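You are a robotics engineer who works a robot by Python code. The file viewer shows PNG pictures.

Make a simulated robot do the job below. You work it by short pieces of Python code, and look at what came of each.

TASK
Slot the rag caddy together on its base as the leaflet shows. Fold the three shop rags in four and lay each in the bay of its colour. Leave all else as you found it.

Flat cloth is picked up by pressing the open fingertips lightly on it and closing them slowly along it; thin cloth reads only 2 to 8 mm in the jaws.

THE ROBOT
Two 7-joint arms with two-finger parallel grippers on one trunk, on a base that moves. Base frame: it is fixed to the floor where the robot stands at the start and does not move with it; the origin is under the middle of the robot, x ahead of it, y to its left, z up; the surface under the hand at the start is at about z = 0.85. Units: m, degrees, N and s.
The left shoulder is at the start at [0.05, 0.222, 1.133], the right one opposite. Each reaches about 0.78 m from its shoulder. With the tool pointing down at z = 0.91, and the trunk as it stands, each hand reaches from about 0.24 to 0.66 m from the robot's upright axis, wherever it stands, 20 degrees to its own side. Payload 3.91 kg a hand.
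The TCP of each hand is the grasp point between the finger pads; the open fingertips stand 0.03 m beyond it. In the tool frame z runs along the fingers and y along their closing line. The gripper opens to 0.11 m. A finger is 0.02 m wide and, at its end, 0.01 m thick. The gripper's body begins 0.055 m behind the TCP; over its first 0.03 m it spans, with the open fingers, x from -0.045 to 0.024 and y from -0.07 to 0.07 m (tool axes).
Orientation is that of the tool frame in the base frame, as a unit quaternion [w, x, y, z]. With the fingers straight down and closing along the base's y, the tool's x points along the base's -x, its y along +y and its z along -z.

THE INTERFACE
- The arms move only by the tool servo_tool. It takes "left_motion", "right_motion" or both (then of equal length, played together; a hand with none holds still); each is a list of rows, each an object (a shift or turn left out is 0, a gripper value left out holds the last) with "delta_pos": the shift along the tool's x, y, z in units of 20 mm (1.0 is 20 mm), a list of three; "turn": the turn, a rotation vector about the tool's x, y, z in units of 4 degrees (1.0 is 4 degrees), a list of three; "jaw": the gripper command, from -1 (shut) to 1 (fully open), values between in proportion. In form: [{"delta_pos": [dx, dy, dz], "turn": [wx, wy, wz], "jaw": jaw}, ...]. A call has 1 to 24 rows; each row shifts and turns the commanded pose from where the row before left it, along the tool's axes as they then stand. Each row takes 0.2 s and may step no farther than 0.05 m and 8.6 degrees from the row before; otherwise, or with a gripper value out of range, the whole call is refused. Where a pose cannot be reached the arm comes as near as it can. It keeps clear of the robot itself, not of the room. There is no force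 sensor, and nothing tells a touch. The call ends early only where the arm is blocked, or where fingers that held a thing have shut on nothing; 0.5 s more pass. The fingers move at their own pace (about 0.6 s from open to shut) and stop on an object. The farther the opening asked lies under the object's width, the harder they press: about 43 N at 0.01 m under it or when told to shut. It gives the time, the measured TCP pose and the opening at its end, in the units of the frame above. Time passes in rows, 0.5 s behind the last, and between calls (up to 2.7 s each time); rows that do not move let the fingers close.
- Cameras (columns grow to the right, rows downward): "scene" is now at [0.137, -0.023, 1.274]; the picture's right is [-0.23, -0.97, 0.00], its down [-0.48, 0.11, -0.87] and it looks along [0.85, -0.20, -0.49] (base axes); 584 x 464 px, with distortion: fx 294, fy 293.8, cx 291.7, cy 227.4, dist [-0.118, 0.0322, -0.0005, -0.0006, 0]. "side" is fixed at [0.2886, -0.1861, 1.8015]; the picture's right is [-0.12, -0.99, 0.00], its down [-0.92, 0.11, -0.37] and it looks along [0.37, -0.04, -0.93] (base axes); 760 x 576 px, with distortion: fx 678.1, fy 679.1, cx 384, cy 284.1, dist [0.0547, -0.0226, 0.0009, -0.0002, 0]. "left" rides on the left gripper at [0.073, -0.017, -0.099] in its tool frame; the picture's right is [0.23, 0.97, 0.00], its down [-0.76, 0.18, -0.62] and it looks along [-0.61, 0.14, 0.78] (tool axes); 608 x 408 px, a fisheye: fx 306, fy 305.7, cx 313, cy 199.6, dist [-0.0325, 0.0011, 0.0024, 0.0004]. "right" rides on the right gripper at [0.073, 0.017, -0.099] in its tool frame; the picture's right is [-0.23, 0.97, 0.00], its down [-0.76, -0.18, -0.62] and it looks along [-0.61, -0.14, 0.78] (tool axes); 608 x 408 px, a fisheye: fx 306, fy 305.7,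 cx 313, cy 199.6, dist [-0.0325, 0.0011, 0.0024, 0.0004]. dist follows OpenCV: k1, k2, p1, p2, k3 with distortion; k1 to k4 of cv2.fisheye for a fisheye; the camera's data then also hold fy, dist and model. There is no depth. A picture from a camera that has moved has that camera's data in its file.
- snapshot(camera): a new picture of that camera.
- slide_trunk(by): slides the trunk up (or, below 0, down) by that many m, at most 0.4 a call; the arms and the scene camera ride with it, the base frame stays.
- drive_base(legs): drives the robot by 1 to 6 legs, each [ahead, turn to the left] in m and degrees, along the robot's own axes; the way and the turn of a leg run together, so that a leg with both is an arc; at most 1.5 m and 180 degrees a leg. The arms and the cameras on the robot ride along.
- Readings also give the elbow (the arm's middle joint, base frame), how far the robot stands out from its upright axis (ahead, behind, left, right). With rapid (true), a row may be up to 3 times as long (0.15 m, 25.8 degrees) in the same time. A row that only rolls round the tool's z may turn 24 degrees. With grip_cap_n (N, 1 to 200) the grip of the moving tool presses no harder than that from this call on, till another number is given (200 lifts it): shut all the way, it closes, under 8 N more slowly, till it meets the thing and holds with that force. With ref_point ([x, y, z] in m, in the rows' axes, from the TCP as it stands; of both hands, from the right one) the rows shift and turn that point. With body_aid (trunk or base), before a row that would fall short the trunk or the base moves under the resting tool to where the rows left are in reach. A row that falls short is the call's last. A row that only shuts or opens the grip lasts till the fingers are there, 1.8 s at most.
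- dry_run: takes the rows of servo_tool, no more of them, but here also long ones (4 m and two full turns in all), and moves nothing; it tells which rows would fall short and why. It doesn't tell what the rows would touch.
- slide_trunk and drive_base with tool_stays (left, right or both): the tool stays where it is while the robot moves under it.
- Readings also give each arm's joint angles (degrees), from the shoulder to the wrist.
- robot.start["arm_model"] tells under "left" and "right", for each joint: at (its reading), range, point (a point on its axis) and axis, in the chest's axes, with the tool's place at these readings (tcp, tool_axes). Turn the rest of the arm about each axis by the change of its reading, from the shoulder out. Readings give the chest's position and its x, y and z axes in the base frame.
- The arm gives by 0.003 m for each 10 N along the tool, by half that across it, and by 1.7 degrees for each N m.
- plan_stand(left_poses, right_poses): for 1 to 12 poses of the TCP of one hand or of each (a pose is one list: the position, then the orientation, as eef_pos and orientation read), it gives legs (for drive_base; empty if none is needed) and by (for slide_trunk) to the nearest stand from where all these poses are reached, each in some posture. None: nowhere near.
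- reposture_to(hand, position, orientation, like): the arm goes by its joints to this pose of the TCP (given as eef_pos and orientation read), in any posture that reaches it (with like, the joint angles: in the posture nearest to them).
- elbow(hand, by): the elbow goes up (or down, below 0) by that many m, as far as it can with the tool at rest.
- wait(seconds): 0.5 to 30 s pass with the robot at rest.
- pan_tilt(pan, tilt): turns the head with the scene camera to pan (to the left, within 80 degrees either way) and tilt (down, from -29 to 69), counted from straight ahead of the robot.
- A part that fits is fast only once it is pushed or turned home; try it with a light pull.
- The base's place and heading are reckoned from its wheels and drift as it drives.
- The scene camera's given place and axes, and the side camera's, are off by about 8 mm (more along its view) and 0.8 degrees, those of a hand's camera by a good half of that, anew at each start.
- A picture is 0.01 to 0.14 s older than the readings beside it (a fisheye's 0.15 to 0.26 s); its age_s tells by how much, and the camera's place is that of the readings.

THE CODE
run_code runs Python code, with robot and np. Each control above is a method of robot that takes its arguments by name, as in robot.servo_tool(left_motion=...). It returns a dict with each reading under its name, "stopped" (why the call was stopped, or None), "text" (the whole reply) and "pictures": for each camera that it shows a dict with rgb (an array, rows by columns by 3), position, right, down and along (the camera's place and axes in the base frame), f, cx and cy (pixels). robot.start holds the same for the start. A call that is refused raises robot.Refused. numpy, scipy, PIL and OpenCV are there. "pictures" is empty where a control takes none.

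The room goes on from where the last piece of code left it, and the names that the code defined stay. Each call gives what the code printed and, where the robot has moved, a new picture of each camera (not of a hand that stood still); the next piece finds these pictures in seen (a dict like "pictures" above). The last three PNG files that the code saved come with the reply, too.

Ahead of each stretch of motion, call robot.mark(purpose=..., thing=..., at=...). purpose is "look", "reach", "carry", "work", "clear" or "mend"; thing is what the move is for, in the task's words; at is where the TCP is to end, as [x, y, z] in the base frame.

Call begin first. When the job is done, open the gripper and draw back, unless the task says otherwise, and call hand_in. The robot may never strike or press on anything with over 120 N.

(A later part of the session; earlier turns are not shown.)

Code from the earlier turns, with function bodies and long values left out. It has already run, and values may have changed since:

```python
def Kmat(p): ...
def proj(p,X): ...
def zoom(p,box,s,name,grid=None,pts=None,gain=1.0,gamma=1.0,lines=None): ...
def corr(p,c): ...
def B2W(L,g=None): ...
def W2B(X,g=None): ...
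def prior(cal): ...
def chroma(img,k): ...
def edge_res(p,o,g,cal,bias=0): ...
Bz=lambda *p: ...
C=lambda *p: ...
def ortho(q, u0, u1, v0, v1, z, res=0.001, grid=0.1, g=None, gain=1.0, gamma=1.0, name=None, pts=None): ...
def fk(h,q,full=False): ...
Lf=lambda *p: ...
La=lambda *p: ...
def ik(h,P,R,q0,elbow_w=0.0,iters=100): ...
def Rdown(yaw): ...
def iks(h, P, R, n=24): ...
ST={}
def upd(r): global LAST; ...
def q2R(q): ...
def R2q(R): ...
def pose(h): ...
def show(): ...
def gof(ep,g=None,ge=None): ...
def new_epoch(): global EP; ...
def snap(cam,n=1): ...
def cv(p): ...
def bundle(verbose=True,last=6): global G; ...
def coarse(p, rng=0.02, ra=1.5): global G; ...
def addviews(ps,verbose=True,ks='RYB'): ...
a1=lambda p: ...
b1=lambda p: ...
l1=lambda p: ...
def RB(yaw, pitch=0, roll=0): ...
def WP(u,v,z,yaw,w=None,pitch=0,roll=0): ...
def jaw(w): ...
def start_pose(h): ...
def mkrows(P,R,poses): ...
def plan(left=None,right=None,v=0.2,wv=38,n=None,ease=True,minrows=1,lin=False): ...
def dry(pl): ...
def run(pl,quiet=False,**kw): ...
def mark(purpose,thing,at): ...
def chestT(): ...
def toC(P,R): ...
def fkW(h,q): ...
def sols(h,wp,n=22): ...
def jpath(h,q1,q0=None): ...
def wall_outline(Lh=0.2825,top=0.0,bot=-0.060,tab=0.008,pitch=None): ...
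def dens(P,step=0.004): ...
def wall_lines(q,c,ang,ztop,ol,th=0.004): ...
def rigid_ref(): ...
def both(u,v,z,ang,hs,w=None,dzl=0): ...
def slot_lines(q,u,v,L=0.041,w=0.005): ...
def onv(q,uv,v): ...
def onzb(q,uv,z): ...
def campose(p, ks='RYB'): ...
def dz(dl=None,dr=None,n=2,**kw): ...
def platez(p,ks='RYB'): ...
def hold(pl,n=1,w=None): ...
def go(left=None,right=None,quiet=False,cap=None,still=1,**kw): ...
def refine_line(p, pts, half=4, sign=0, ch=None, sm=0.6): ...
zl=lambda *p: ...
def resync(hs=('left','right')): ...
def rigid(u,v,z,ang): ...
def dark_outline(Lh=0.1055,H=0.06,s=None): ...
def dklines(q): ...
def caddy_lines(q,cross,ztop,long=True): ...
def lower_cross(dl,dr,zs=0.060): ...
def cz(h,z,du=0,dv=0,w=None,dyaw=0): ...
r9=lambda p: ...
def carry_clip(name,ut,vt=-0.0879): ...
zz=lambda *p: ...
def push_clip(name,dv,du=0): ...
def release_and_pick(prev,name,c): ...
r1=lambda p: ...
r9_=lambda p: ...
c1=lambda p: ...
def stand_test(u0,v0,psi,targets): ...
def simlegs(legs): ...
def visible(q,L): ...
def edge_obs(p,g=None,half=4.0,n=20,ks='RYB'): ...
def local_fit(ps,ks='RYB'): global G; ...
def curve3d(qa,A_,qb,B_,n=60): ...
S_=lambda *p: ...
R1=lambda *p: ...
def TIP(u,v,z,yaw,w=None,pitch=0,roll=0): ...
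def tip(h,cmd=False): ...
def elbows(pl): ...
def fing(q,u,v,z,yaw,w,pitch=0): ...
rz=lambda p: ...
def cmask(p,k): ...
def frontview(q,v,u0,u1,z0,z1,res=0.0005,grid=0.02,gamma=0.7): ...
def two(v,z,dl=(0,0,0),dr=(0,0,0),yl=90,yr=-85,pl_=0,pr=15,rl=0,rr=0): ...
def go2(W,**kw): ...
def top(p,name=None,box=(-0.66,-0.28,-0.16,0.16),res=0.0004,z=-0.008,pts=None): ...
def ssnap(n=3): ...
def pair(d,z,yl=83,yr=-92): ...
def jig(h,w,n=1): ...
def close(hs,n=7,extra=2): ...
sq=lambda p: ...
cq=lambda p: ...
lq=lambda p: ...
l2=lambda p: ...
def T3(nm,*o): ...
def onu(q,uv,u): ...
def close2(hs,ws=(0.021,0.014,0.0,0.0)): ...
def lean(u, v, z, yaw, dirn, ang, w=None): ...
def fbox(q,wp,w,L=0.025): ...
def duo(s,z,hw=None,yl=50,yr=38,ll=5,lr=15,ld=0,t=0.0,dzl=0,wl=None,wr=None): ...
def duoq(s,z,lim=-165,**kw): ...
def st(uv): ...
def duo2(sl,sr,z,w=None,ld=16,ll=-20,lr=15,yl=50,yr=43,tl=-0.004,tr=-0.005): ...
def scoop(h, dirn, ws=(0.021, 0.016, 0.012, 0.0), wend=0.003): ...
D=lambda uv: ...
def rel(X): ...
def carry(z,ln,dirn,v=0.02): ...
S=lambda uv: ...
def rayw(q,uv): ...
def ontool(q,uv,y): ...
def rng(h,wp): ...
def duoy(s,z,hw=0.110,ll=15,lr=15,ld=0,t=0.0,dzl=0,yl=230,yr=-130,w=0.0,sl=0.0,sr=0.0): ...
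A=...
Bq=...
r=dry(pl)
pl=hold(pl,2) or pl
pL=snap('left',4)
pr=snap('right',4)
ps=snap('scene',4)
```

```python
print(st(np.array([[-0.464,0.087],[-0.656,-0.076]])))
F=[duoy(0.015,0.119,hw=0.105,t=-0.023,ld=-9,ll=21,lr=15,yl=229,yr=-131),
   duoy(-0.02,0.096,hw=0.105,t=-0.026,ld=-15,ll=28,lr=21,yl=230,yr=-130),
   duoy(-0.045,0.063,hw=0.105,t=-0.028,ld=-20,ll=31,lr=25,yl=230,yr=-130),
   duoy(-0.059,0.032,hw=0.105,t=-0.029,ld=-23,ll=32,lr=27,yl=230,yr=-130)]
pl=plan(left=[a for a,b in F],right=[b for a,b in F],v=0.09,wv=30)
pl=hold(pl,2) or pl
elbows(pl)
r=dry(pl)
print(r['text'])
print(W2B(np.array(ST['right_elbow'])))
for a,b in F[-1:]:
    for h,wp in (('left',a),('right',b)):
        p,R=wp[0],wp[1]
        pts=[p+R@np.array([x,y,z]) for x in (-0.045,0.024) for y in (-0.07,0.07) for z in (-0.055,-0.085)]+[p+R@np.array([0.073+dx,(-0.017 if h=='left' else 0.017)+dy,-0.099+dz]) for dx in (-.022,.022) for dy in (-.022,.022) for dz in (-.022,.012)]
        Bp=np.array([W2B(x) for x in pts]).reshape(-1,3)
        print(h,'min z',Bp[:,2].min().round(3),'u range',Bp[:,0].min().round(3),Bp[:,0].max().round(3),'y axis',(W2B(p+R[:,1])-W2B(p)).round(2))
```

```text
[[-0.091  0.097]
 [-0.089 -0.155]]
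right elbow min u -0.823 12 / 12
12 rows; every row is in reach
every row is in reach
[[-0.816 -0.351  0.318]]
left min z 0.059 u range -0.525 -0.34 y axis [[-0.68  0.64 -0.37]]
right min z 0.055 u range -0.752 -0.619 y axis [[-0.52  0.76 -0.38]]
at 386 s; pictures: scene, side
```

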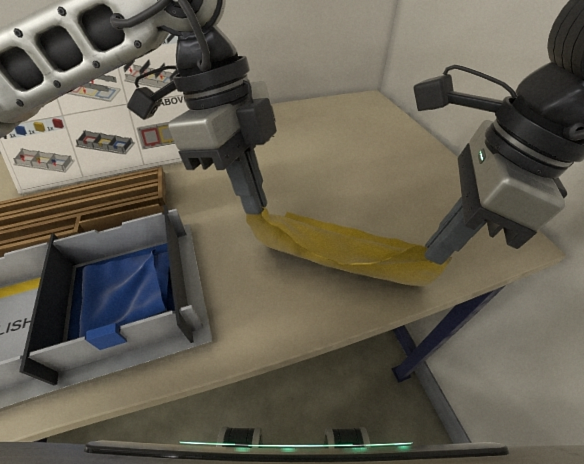

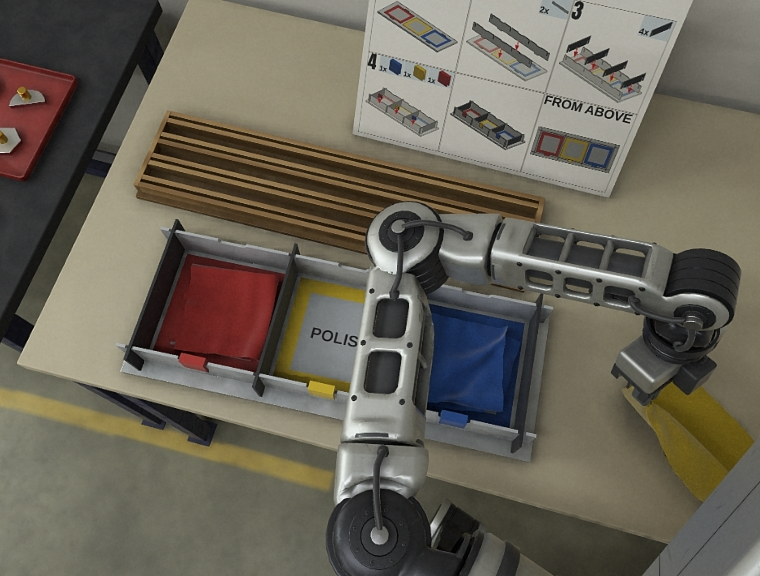

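```python
mark('work','yellow rag',[-0.46,0.05,0.032])
run(pl)
print(W2B(np.array(ST['right_elbow'])))
pL=snap('left',4); pr=snap('right',4); ps=snap('scene',4)
zoom(ps,(250,160,470,320),5,'a.png',gamma=0.7)
top(ps,'c.png',box=(-0.74,-0.34,-0.20,0.16),res=0.0004,z=-0.006)
```

```text
left B [-0.454  0.066  0.055] err mm [ 0.1 -1.4 -0.6] rot(tool) [ 0.22 -0.22 -0.24] w 0.0021 q [76, 10, -75, 53, -70, 100, 115] t 388.3
right B [-0.637 -0.085  0.055] err mm [ 0.8  0.  -1.3] rot(tool) [-0.47  0.22  0.15] w 0.0024 q [86, 63, -96, 102, -59, 72, -39] t 388.3
[[-0.821 -0.361  0.256]]
at 388 s; pictures: scene, right, left, side, a.png, c.png
```

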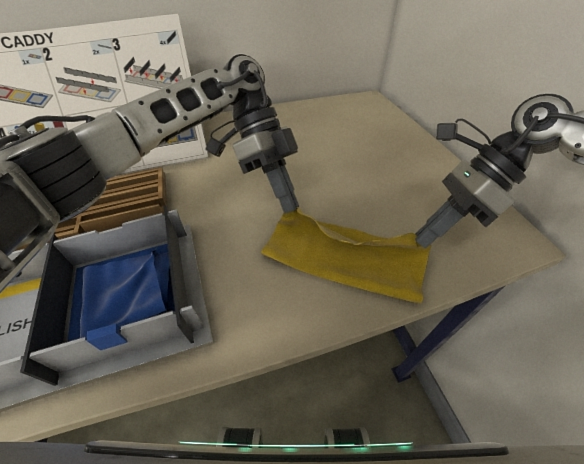

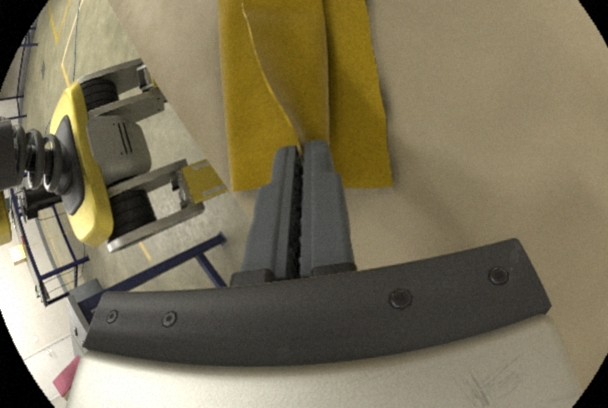

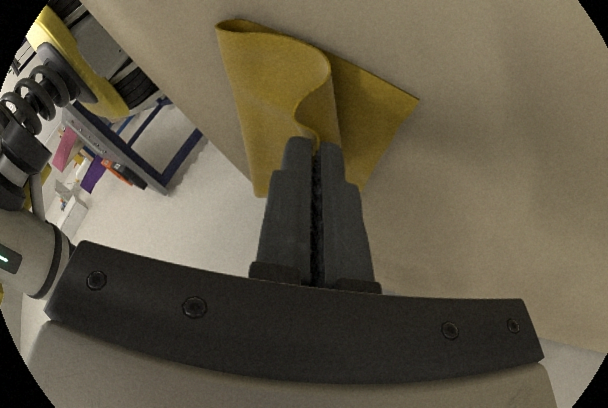

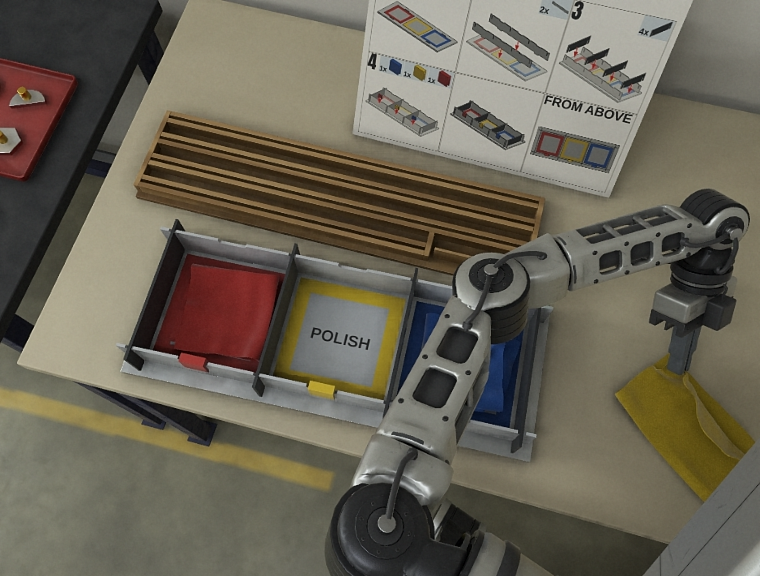

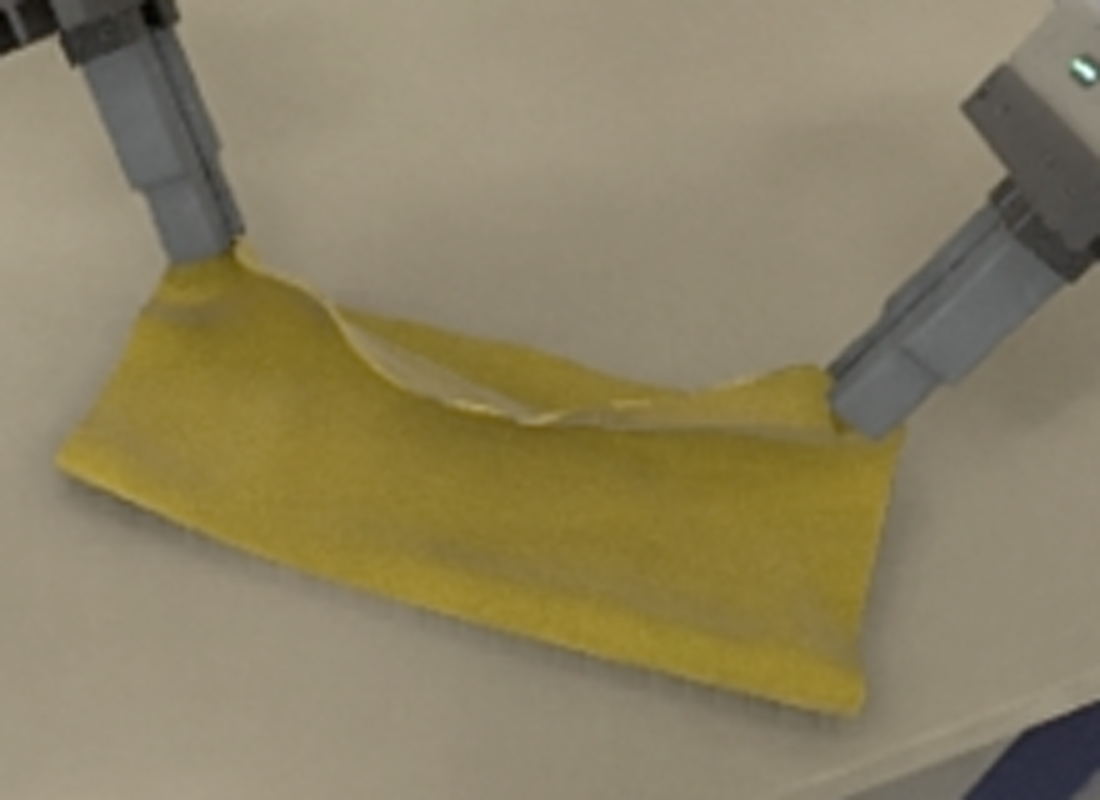

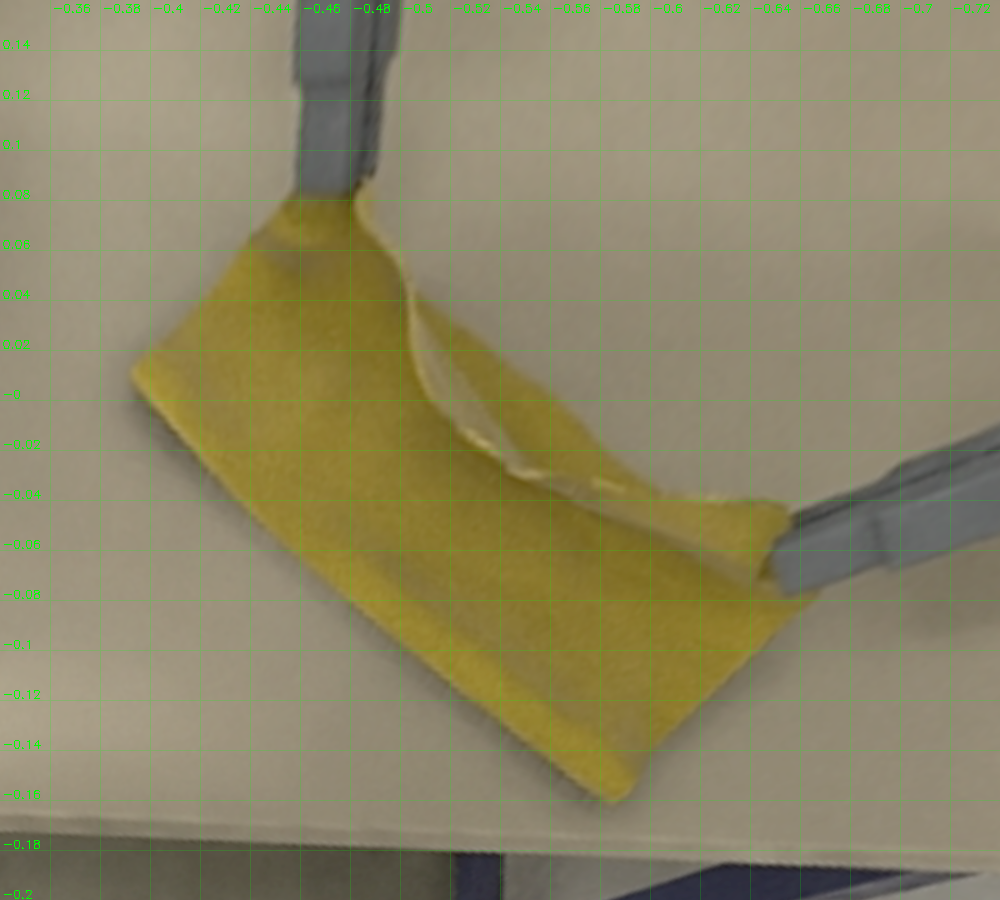

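```python
zoom(pL,(190,0,440,220),5,'a.png',gamma=0.7)
zoom(pr,(200,0,420,220),5,'b.png',gamma=0.7)
def stq(q,uv,z): 
    x=np.array(onzb(q,uv,z)).ravel()[:2]; return np.array(st(x[None])).ravel().round(4)
print('P2',stq(pL,(420,99),-0.0095),'P1',stq(pr,(393,187),-0.0095))
print('crease L',stq(pL,(216,25),-0.005),'crease R',stq(pr,(230,191),-0.005))
pd=snap('side',4)
zoom(pd,(600,330,760,510),6,'c.png',gamma=0.7)
```

```text
P2 [-0.091  0.102] P1 [-0.087 -0.158]
crease L [0.028 0.098] crease R [ 0.036 -0.157]
at 388 s; pictures: a.png, b.png, c.png
```

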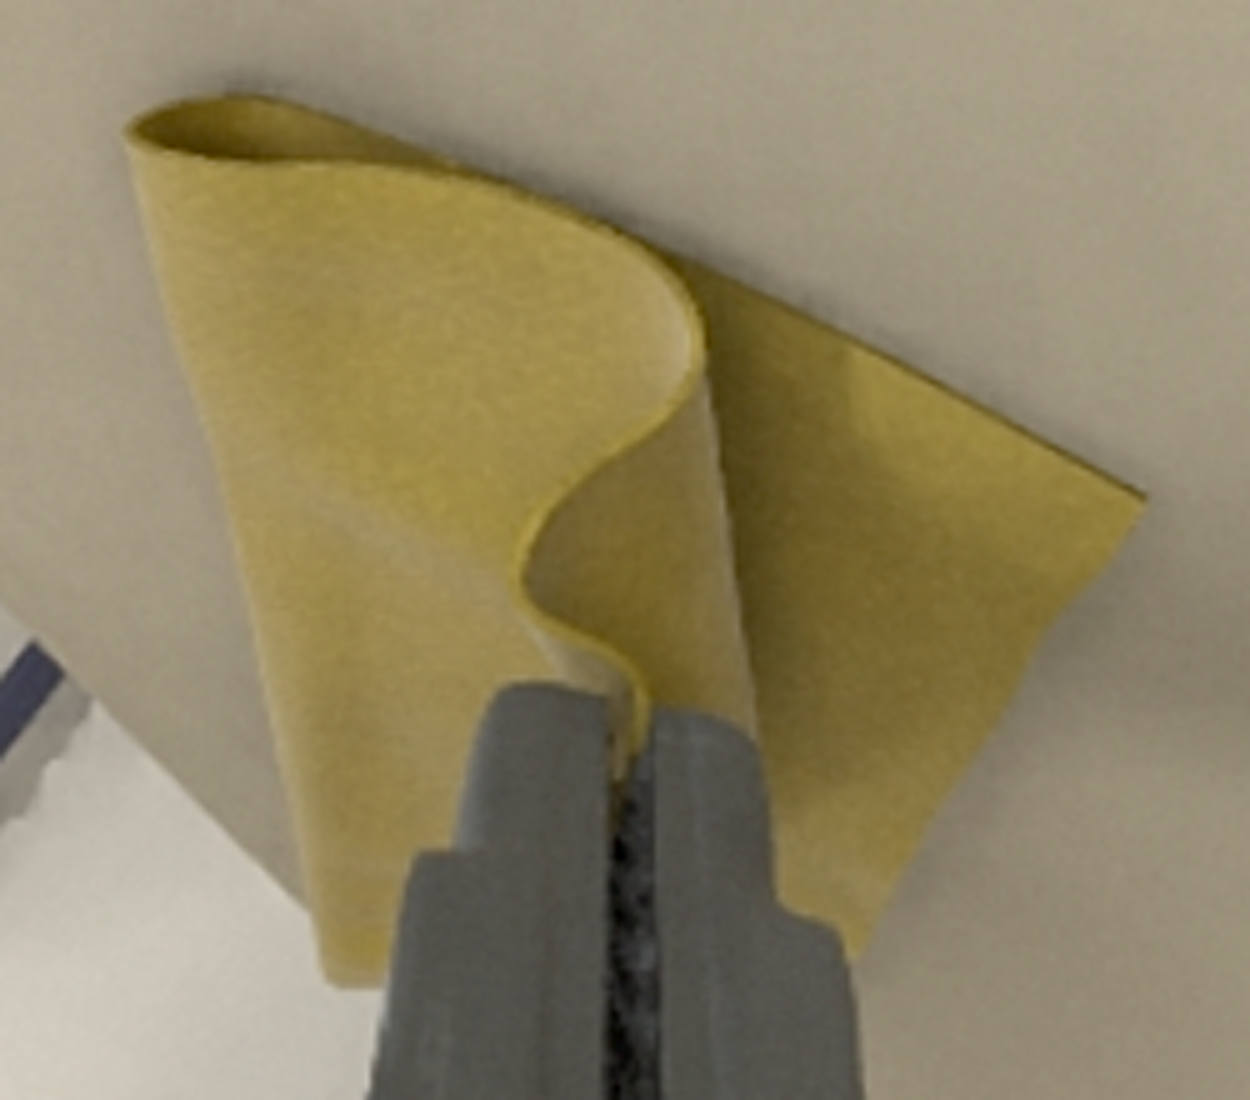

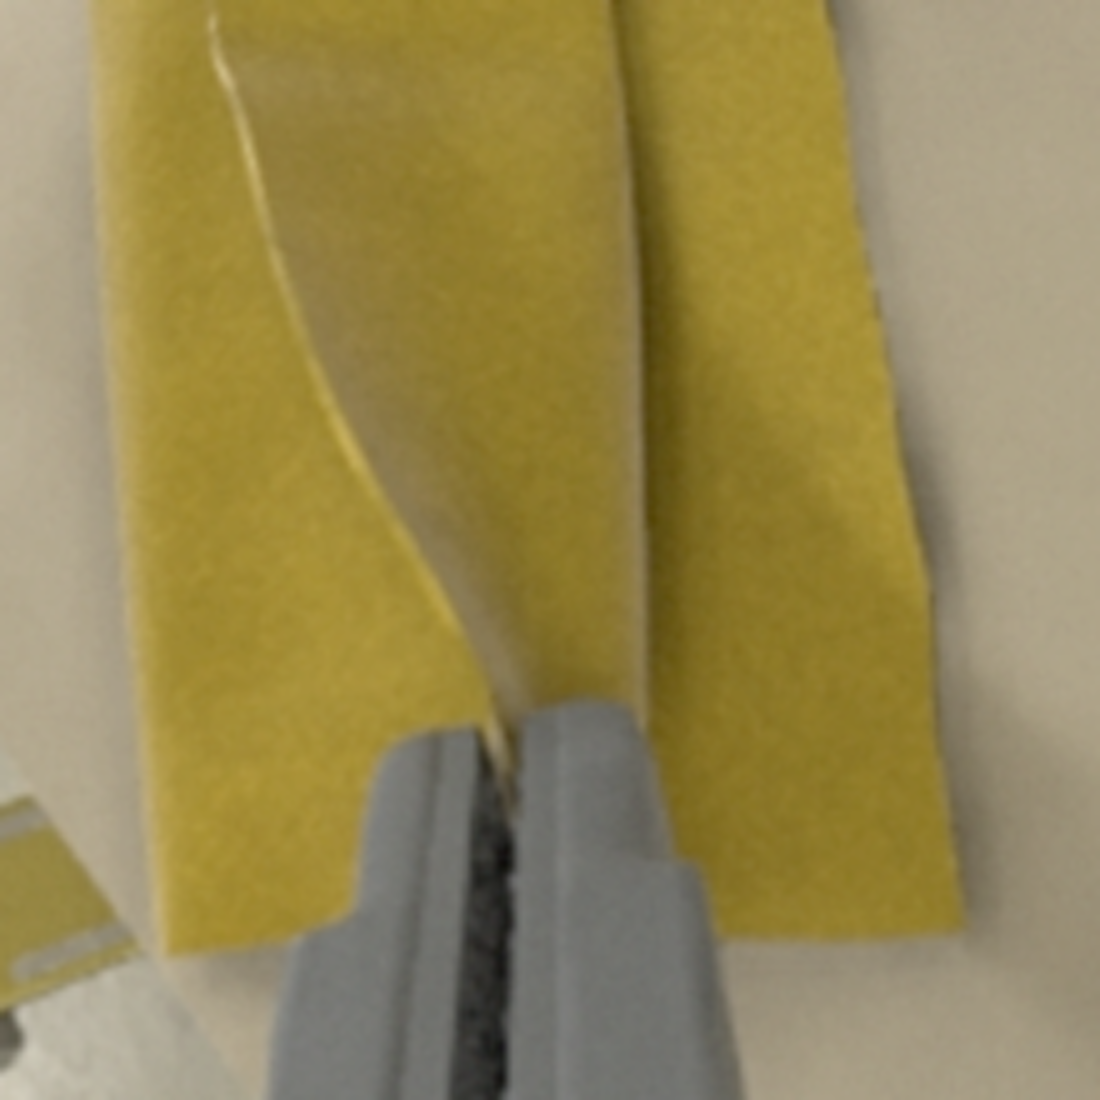

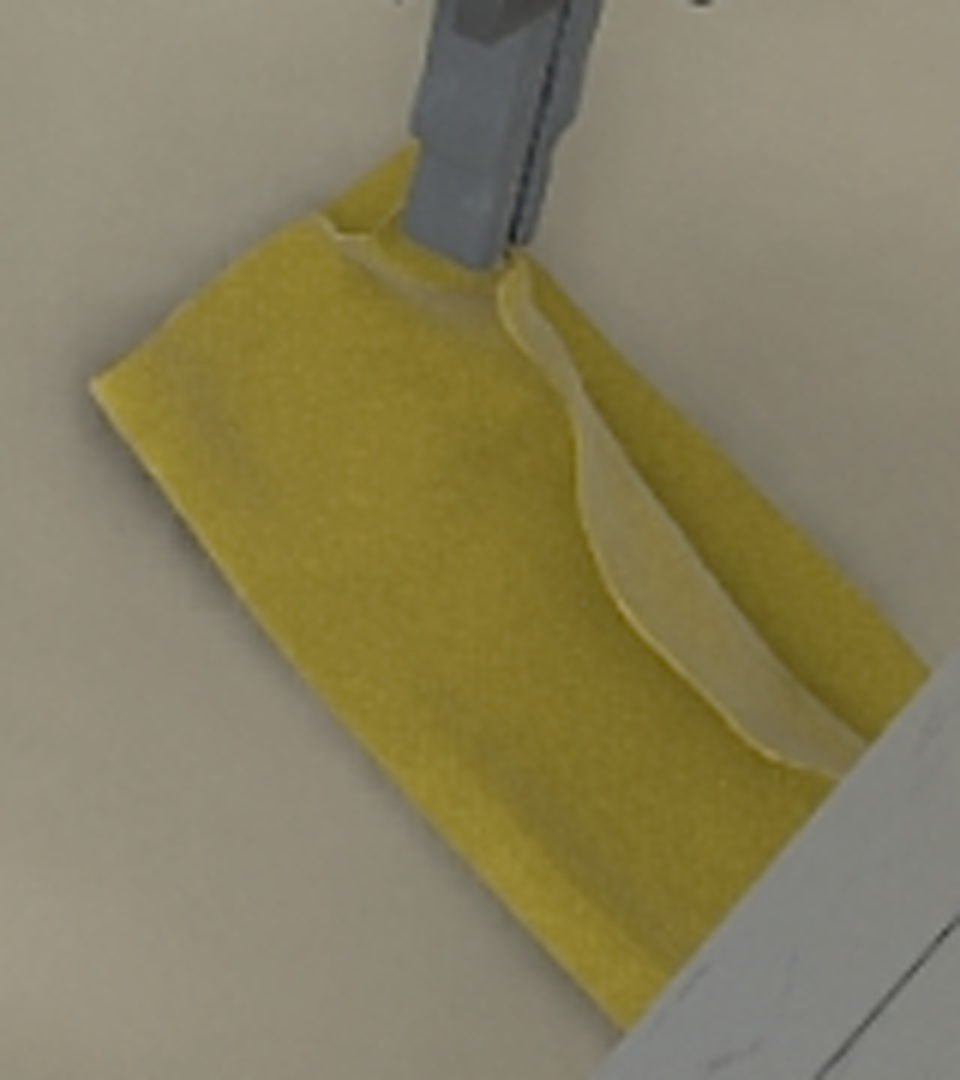

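```python
pd=ssnap(4)
print(type(pd), pd['rgb'].shape if isinstance(pd,dict) else None)
pd2=snap('side',4)
def t3(nm,*o):
    X=T3(nm,*o)
    return X
X=t3('creaseL',(pL,(190,0),5,(124,133)),(ps,(250,160),5,(57,461)))
print(X)
X2=t3('creaseL3',(pL,(190,0),5,(124,133)),(pd2,(600,330),6,(91,386)))
X3=t3('creaseR',(pr,(200,0),5,(163,955)),(ps,(250,160),5,(858,713)))
for x in (X,X2,X3):
    if x is not None:
        x=np.array(x).ravel(); print(st(x[None,:2]),x[2])
X4=t3('cowl mid',(pr,(200,0),5,(212,40)),(ps,(250,160),5,(535,421)))
print(st(np.array(X4).ravel()[None,:2]) if X4 is not None else None)
```

```text
<class 'dict'> (464, 584, 3)
creaseL [-0.392  0.017  0.011] [[6.5, 10.6], [-4.1, 1.5]]
[-0.392  0.017  0.011]
creaseL3 [-0.385  0.007  0.003] [[-0.7, -1.7], [0.8, 0.2]]
creaseR [-0.586 -0.151  0.014] [[0.3, -5.5], [2.8, 0.5]]
[[0.009 0.107]] 0.011059771524035367
[[0.02  0.106]] 0.00344452194662459
[[ 0.014 -0.149]] 0.013729401931103169
cowl mid [-0.534 -0.046  0.041] [[0.2, -9.3], [2.8, 2.4]]
[[-0.034 -0.043]]
at 388 s; pictures: none, as the robot has not moved
```

```python
ps=pd
X=t3('creaseL',(pL,(190,0),5,(124,133)),(ps,(250,160),5,(57,461)))
X2=t3('creaseL3',(pL,(190,0),5,(124,133)),(ps,(250,160),5,(57,461)),(pd2,(600,330),6,(91,386)))
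X3=t3('creaseR',(pr,(200,0),5,(163,955)),(ps,(250,160),5,(858,713)))
X4=t3('cowl mid',(pr,(200,0),5,(212,40)),(ps,(250,160),5,(535,421)))
for x in (X,X2,X3,X4):
    x=np.array(x).ravel(); print(st(x[None,:2]),x[2].round(4))
print(st(np.array([tip('left')[:2],tip('right')[:2]])))
# where the scene camera puts the finger tips (check of calibration)
pts=np.array([proj(ps,B2W(tip(h))) for h in ('left','right')]).reshape(-1,2)
zoom(ps,(250,160,470,320),5,'a.png',gamma=0.7,pts=pts)
```

```text
creaseL [-0.392  0.017  0.011] [[6.5, 10.6], [-4.1, 1.5]]
creaseL3 [-0.39   0.012  0.009] [[1.5, 6.8], [-4.7, 5.5], [5.3, -3.0]]
creaseR [-0.586 -0.151  0.014] [[0.3, -5.5], [2.8, 0.5]]
cowl mid [-0.534 -0.046  0.041] [[0.2, -9.3], [2.8, 2.4]]
[[0.009 0.107]] 0.0111
[[0.014 0.106]] 0.0086
[[ 0.014 -0.149]] 0.0137
[[-0.034 -0.043]] 0.0406
[[-0.058  0.075]
 [-0.059 -0.133]]
at 388 s; pictures: a.png
```

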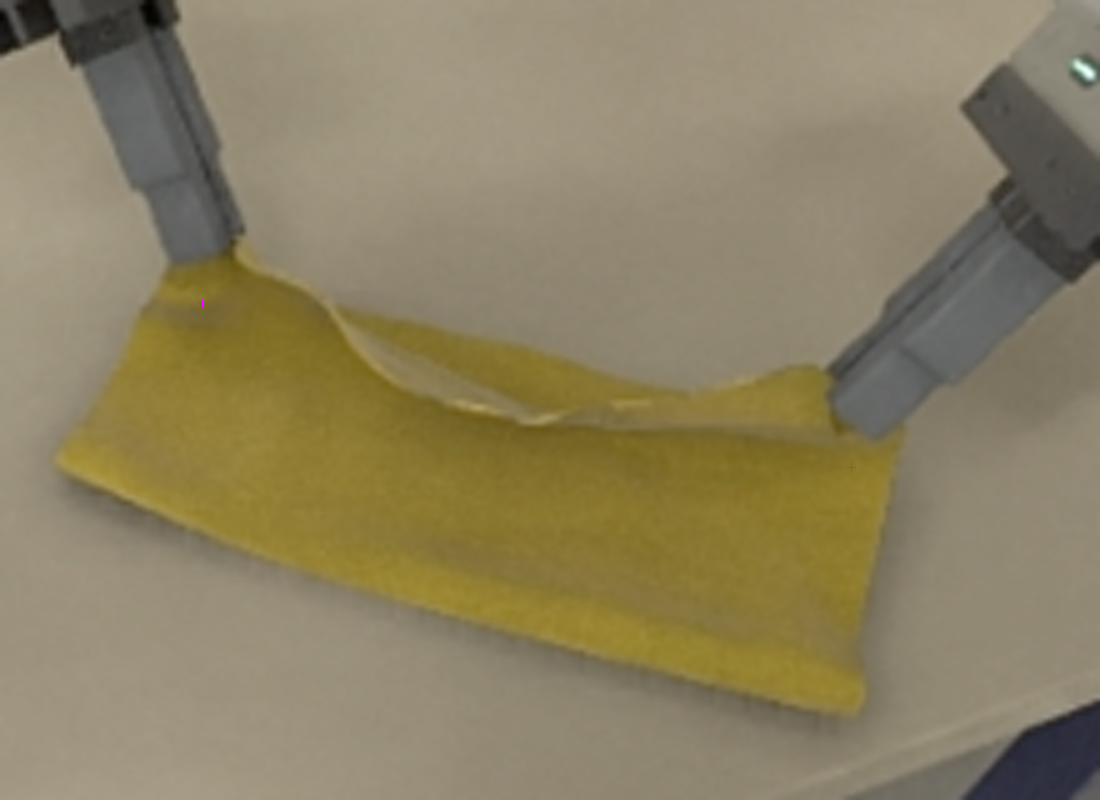

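```python
print({k:np.round(v,4) for k,v in ps.items() if k!='rgb' and not isinstance(v,str)})
raw=robot.snapshot(camera='scene')['pictures']['scene']
print({k:np.round(v,4) for k,v in raw.items() if k!='rgb' and not isinstance(v,str)})
K=[[-0.265,0.11,0.06],[-0.265,-0.11,0.06],[-0.2615,0.0855,0.0],[-0.2615,0.0855,0.06],[-0.176,-0.088,0.064],[-0.088,-0.11,0.06],[-0.2875,-0.115,0],[-0.2875,0.115,0],[-0.464,0.087,-0.0095],[-0.656,-0.076,-0.0095],tip('left'),tip('right')]
pts=np.array([proj(ps,B2W(np.array(k))) for k in K]).reshape(-1,2)
zoom(ps,(0,160,470,400),3,'a.png',gamma=0.7,pts=pts)
pts=np.array([proj(pd2,B2W(np.array(k))) for k in K]).reshape(-1,2)
zoom(pd2,(380,270,760,510),3,'b.png',gamma=0.7,pts=pts)
```

```text
{'position': array([ 0.217, -0.404,  1.243]), 'right': array([-0.637, -0.771,  0.   ]), 'down': array([-0.573,  0.474, -0.669]), 'along': array([ 0.515, -0.426, -0.744]), 'f': np.float64(294.0), 'cx': np.float64(291.7), 'cy': np.float64(227.4), 'fy': np.float64(293.8), 'dist': array([-0.118,  0.032, -0.001, -0.001,  0.   ]), 'age_s': np.float64(0.028), 'ep': np.int64(3), 'sig': array([0.002, 0.001]), 'd': array([ 0.   ,  0.   ,  0.001,  0.   , -0.   , -0.   ])}
{'position': array([ 0.217, -0.404,  1.243]), 'right': array([-0.637, -0.771,  0.   ]), 'down': array([-0.573,  0.474, -0.669]), 'along': array([ 0.515, -0.426, -0.744]), 'f': np.float64(294.0), 'cx': np.float64(291.7), 'cy': np.float64(227.4), 'fy': np.float64(293.8), 'dist': array([-0.118,  0.032, -0.001, -0.001,  0.   ]), 'age_s': np.float64(0.028)}
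at 388 s; pictures: a.png, b.png
```

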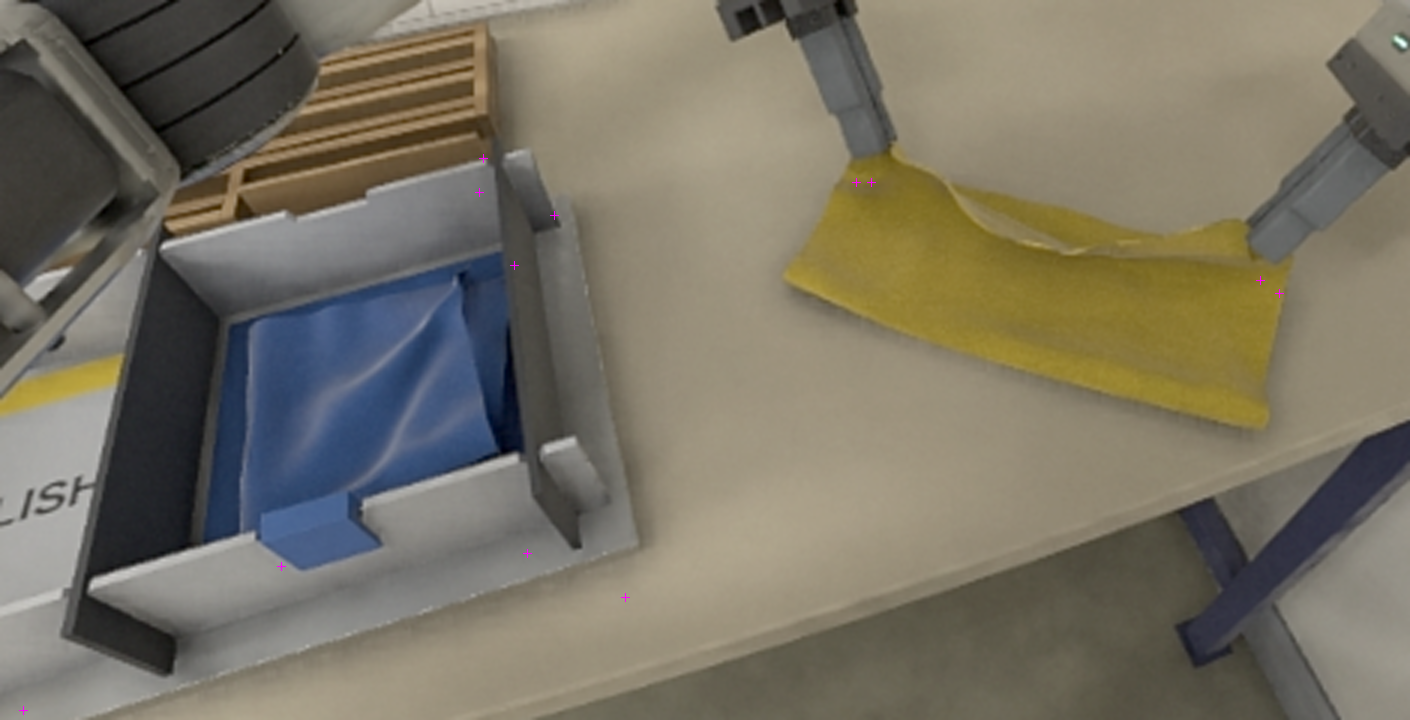

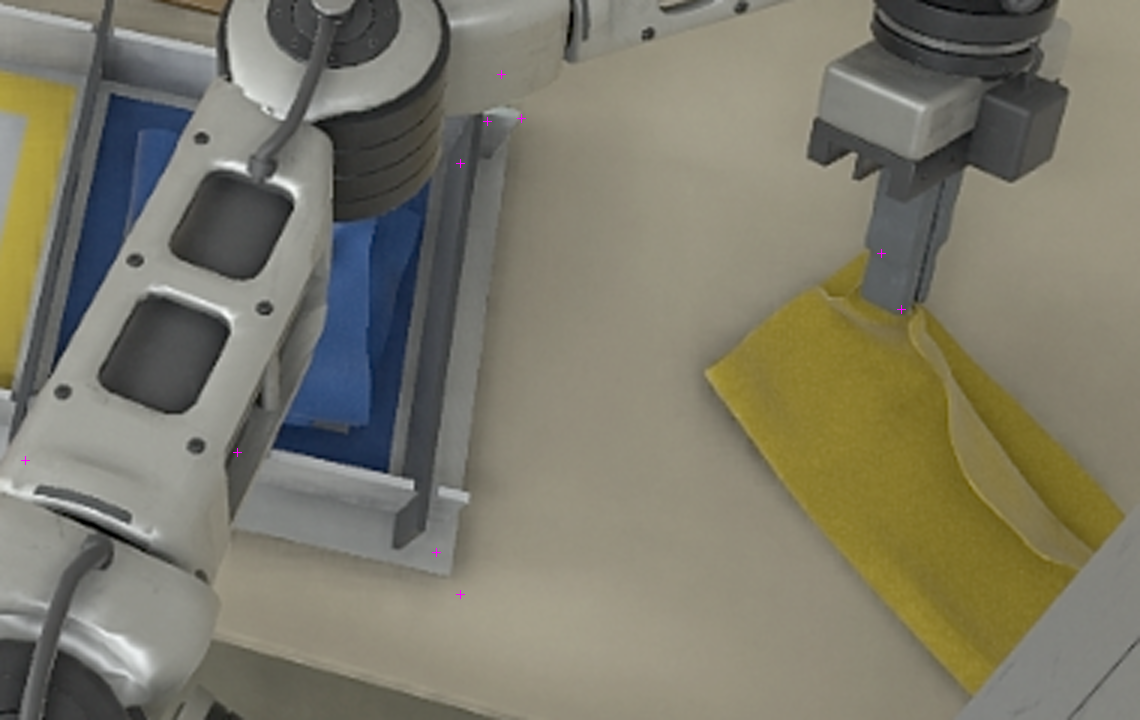

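```python
q=cv(ps)
print(type(q), {k:np.round(v,4) for k,v in q.items() if k!='rgb' and not isinstance(v,str)} if isinstance(q,dict) else q)
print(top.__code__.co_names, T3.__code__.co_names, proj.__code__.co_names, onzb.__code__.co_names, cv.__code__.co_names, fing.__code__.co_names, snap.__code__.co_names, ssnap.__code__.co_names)
print(proj(q,B2W(tip('left'))),proj(q,B2W(tip('right'))),'seen',(250+212/5,160+255/5),(250+845/5,160+415/5))
```

```text
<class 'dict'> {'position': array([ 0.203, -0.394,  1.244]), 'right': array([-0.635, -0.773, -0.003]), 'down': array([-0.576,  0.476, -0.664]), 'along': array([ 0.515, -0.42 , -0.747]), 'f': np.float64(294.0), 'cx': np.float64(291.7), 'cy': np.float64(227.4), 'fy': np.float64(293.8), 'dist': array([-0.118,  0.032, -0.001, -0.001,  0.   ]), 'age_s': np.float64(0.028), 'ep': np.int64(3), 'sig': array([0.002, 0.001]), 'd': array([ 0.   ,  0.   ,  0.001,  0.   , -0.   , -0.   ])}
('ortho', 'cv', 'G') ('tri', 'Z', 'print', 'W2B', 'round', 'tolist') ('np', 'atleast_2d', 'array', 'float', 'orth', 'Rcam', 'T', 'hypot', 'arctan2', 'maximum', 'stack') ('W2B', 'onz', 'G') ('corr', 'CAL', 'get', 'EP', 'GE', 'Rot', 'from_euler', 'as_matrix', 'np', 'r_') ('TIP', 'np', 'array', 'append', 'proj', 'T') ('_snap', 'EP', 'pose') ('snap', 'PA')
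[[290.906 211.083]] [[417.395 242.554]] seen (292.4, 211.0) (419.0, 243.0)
at 388 s; pictures: none, as the robot has not moved
```

```python
cL,cR,cS,cD=cv(pL),cv(pr),cv(ps),cv(pd2)
X=t3('creaseL',(cL,(190,0),5,(124,133)),(cS,(250,160),5,(57,461)))
X2=t3('creaseL3',(cL,(190,0),5,(124,133)),(cS,(250,160),5,(57,461)),(cD,(600,330),6,(91,386)))
X3=t3('creaseR',(cR,(200,0),5,(163,955)),(cS,(250,160),5,(858,713)))
X4=t3('cowl mid',(cR,(200,0),5,(212,40)),(cS,(250,160),5,(535,421)))
for x in (X,X2,X3,X4):
    x=np.array(x).ravel(); print(st(x[None,:2]),x[2].round(4))
print('P2',stq(cL,(419.3,99),-0.0095),'P1',stq(cR,(392.5,186.5),-0.0095))
print('crease L',stq(cL,(214.5,26),-0.004),'crease R',stq(cR,(232,190.5),-0.004))
```

```text
creaseL [-0.392  0.006  0.001] [[0.4, 0.6], [-0.2, 0.1]]
creaseL3 [-0.392  0.005  0.001] [[-0.1, 0.8], [-0.1, 0.5], [0.1, -0.5]]
creaseR [-0.584 -0.163 -0.002] [[0.0, -0.4], [0.2, 0.0]]
cowl mid [-0.53  -0.051  0.028] [[-0.0, 0.3], [-0.1, -0.1]]
[[0.017 0.1  ]] 0.0013
[[0.018 0.1  ]] 0.0011
[[ 0.024 -0.155]] -0.0018
[[-0.028 -0.043]] 0.028
P2 [-0.092  0.098] P1 [-0.09  -0.157]
crease L [0.023 0.095] crease R [ 0.026 -0.156]
at 388 s; pictures: none, as the robot has not moved
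```

```python
T0=-0.0295
G1=[duoy(-0.04,0.068,hw=0.107,t=T0,ld=-19,ll=30,lr=24),
    duoy(0.0,0.098,hw=0.109,t=T0,ld=-14,ll=27,lr=20),
    duoy(0.039,0.103,hw=0.110,t=T0,ld=-11,ll=25,lr=17,sl=0.002,sr=-0.001)]
pl=plan(left=[a for a,b in G1],right=[b for a,b in G1],v=0.11,wv=30)
pl=hold(pl,2) or pl
elbows(pl)
r=dry(pl)
if 'short' not in r['text']:
    mark('mend','yellow rag',[-0.39,-0.025,0.103])
    run(pl)
pL=snap('left',3); pr=snap('right',3); ps=snap('scene',3); pd2=snap('side',3)
zoom(pL,(190,0,500,240),4,'a.png',gamma=0.7)
zoom(ps,(230,160,490,330),4,'b.png',gamma=0.7)
```

```text
right elbow min u -0.824 10 / 10
10 rows; every row is in reach
left B [-0.386 -0.014  0.13 ] err mm [ 0.1 -1.4  0.1] rot(tool) [ 0.26 -0.19 -0.22] w 0.0021 q [80, 32, -71, 102, -71, 92, 142] t 390.4
right B [-0.573 -0.164  0.13 ] err mm [ 0.5  0.5 -1.6] rot(tool) [-0.15  0.45  0.16] w 0.0024 q [102, 69, -94, 134, -69, 76, -7] t 390.4
at 391 s; pictures: scene, right, left, side, a.png, b.png
```

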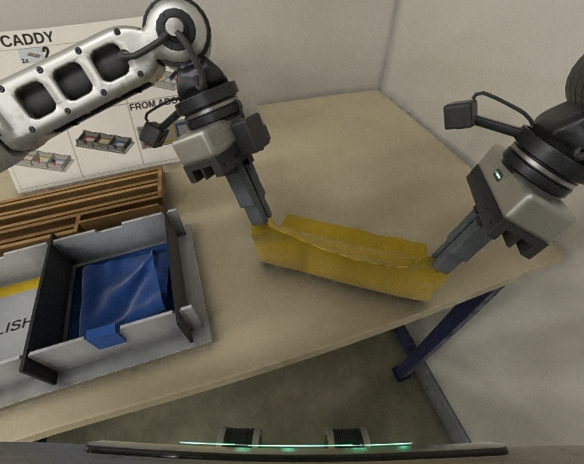

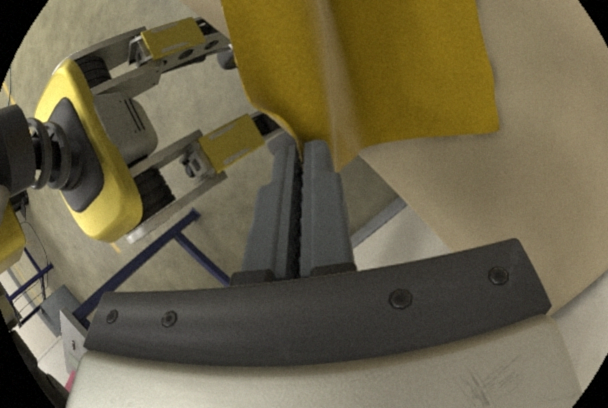

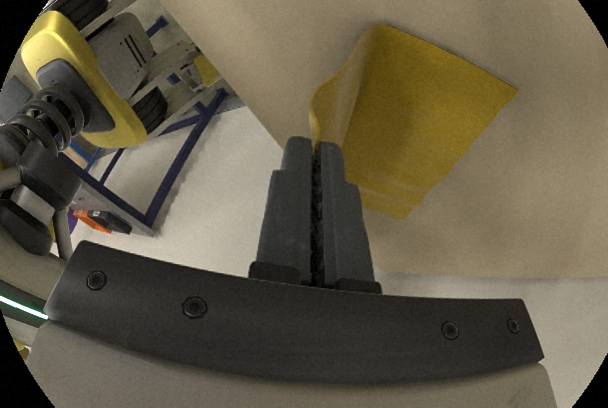

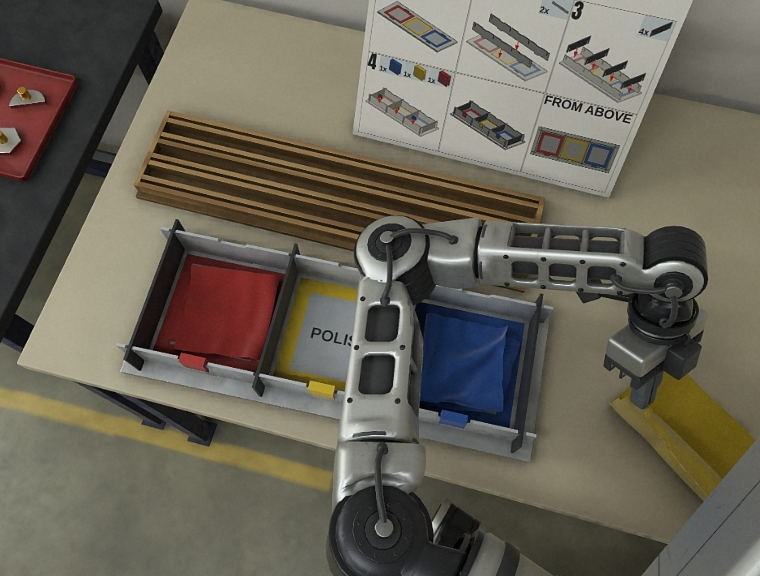

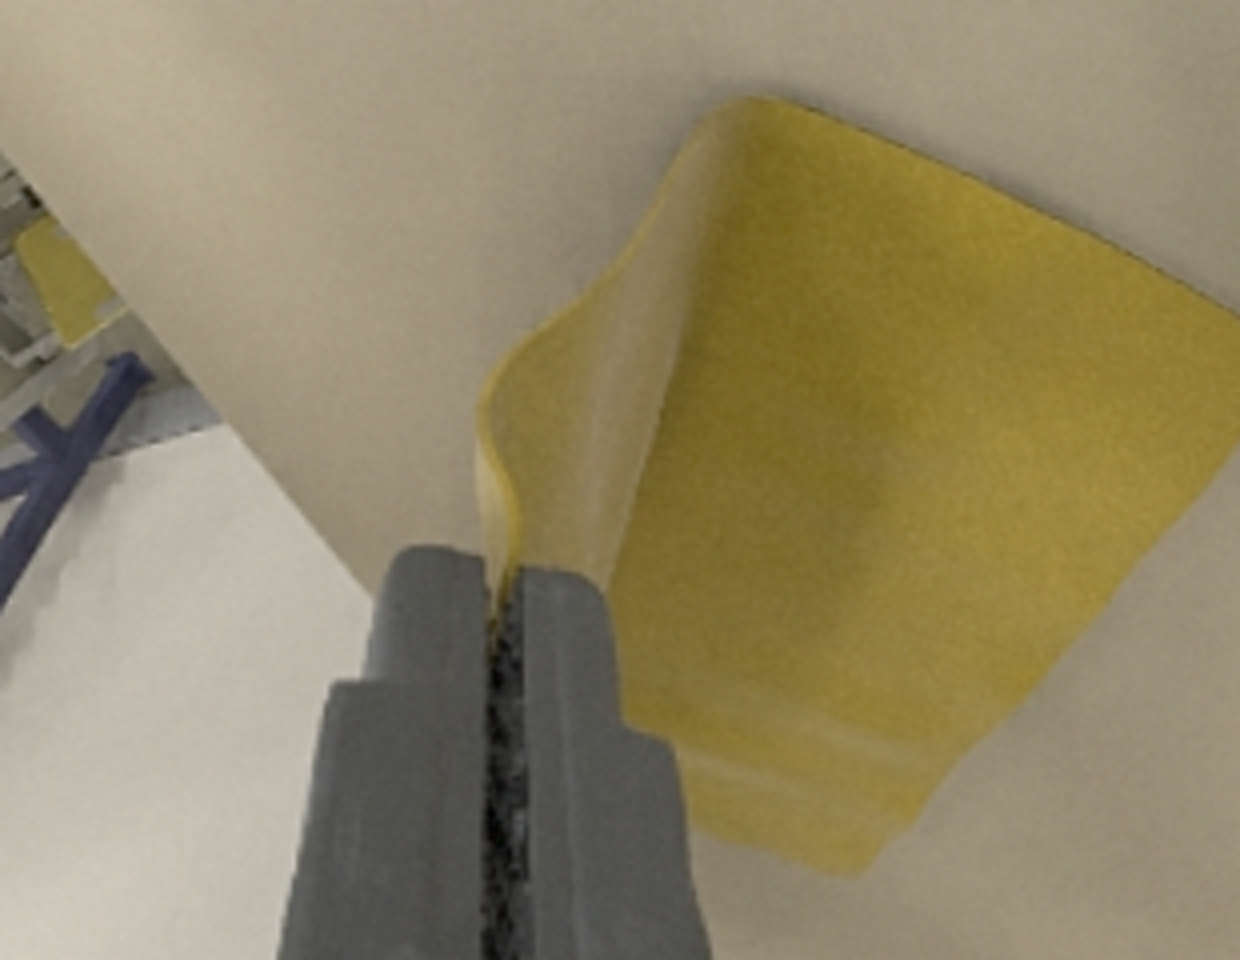

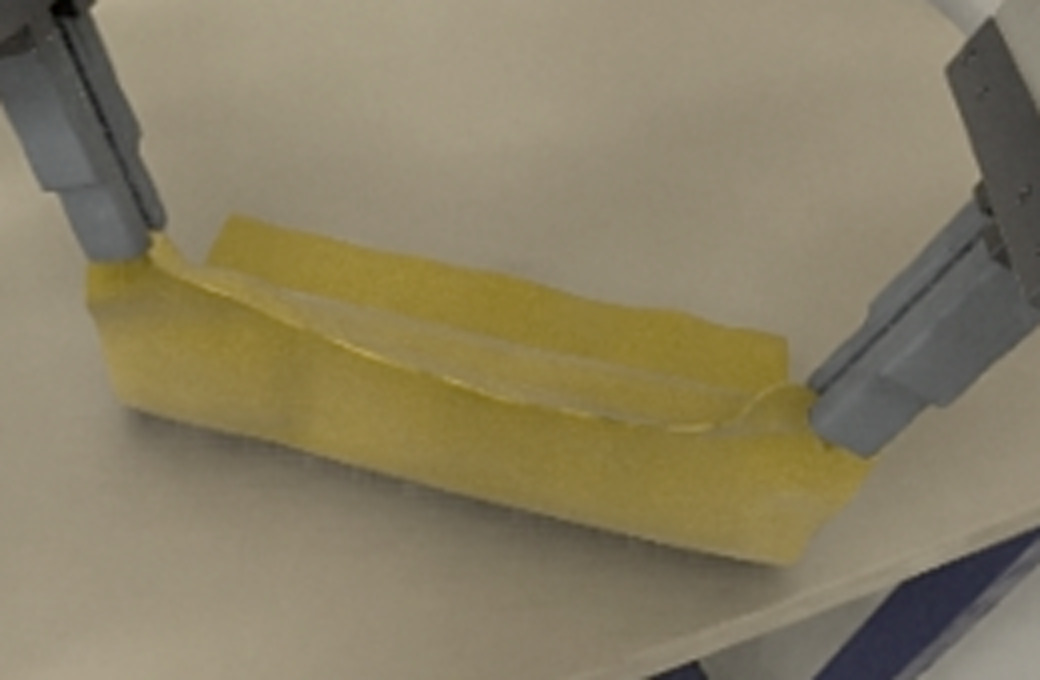

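```python
cL,cR,cS,cD=cv(pL),cv(pr),cv(ps),cv(pd2)
def ont(q,uv,t):
    a=np.array(onzb(q,uv,0.0)).ravel(); b=np.array(onzb(q,uv,0.05)).ravel()
    sa=np.array(st(a[None,:2])).ravel(); sb=np.array(st(b[None,:2])).ravel()
    k=(t-sa[1])/(sb[1]-sa[1]); return np.array([sa[0]+k*(sb[0]-sa[0]),0.05*k])
prof=[(1238,315),(950,170),(790,103),(750,96),(715,112),(680,155),(645,225),(600,285),(540,328),(495,375),(480,420),(510,480),(517,550)]
P=np.array([ont(cL,(190+x/4-0.5,y/4-0.5),0.098) for x,y in prof]); print(P.round(4))
print('P2',stq(cL,(518.5,90),-0.0095),'P1',stq(cR,(501,132),-0.0095))
zoom(pr,(200,0,520,200),4,'a.png',gamma=0.7)
zoom(pd2,(595,340,760,510),6,'b.png',gamma=0.7)
```

```text
[[-0.065 -0.005]
 [-0.006 -0.005]
 [ 0.023 -0.006]
 [ 0.03  -0.003]
 [ 0.035  0.006]
 [ 0.037  0.024]
 [ 0.039  0.045]
 [ 0.041  0.061]
 [ 0.046  0.072]
 [ 0.049  0.083]
 [ 0.048  0.09 ]
 [ 0.043  0.098]
 [ 0.04   0.106]]
P2 [-0.087  0.095] P1 [-0.096 -0.159]
at 391 s; pictures: a.png, b.png
```

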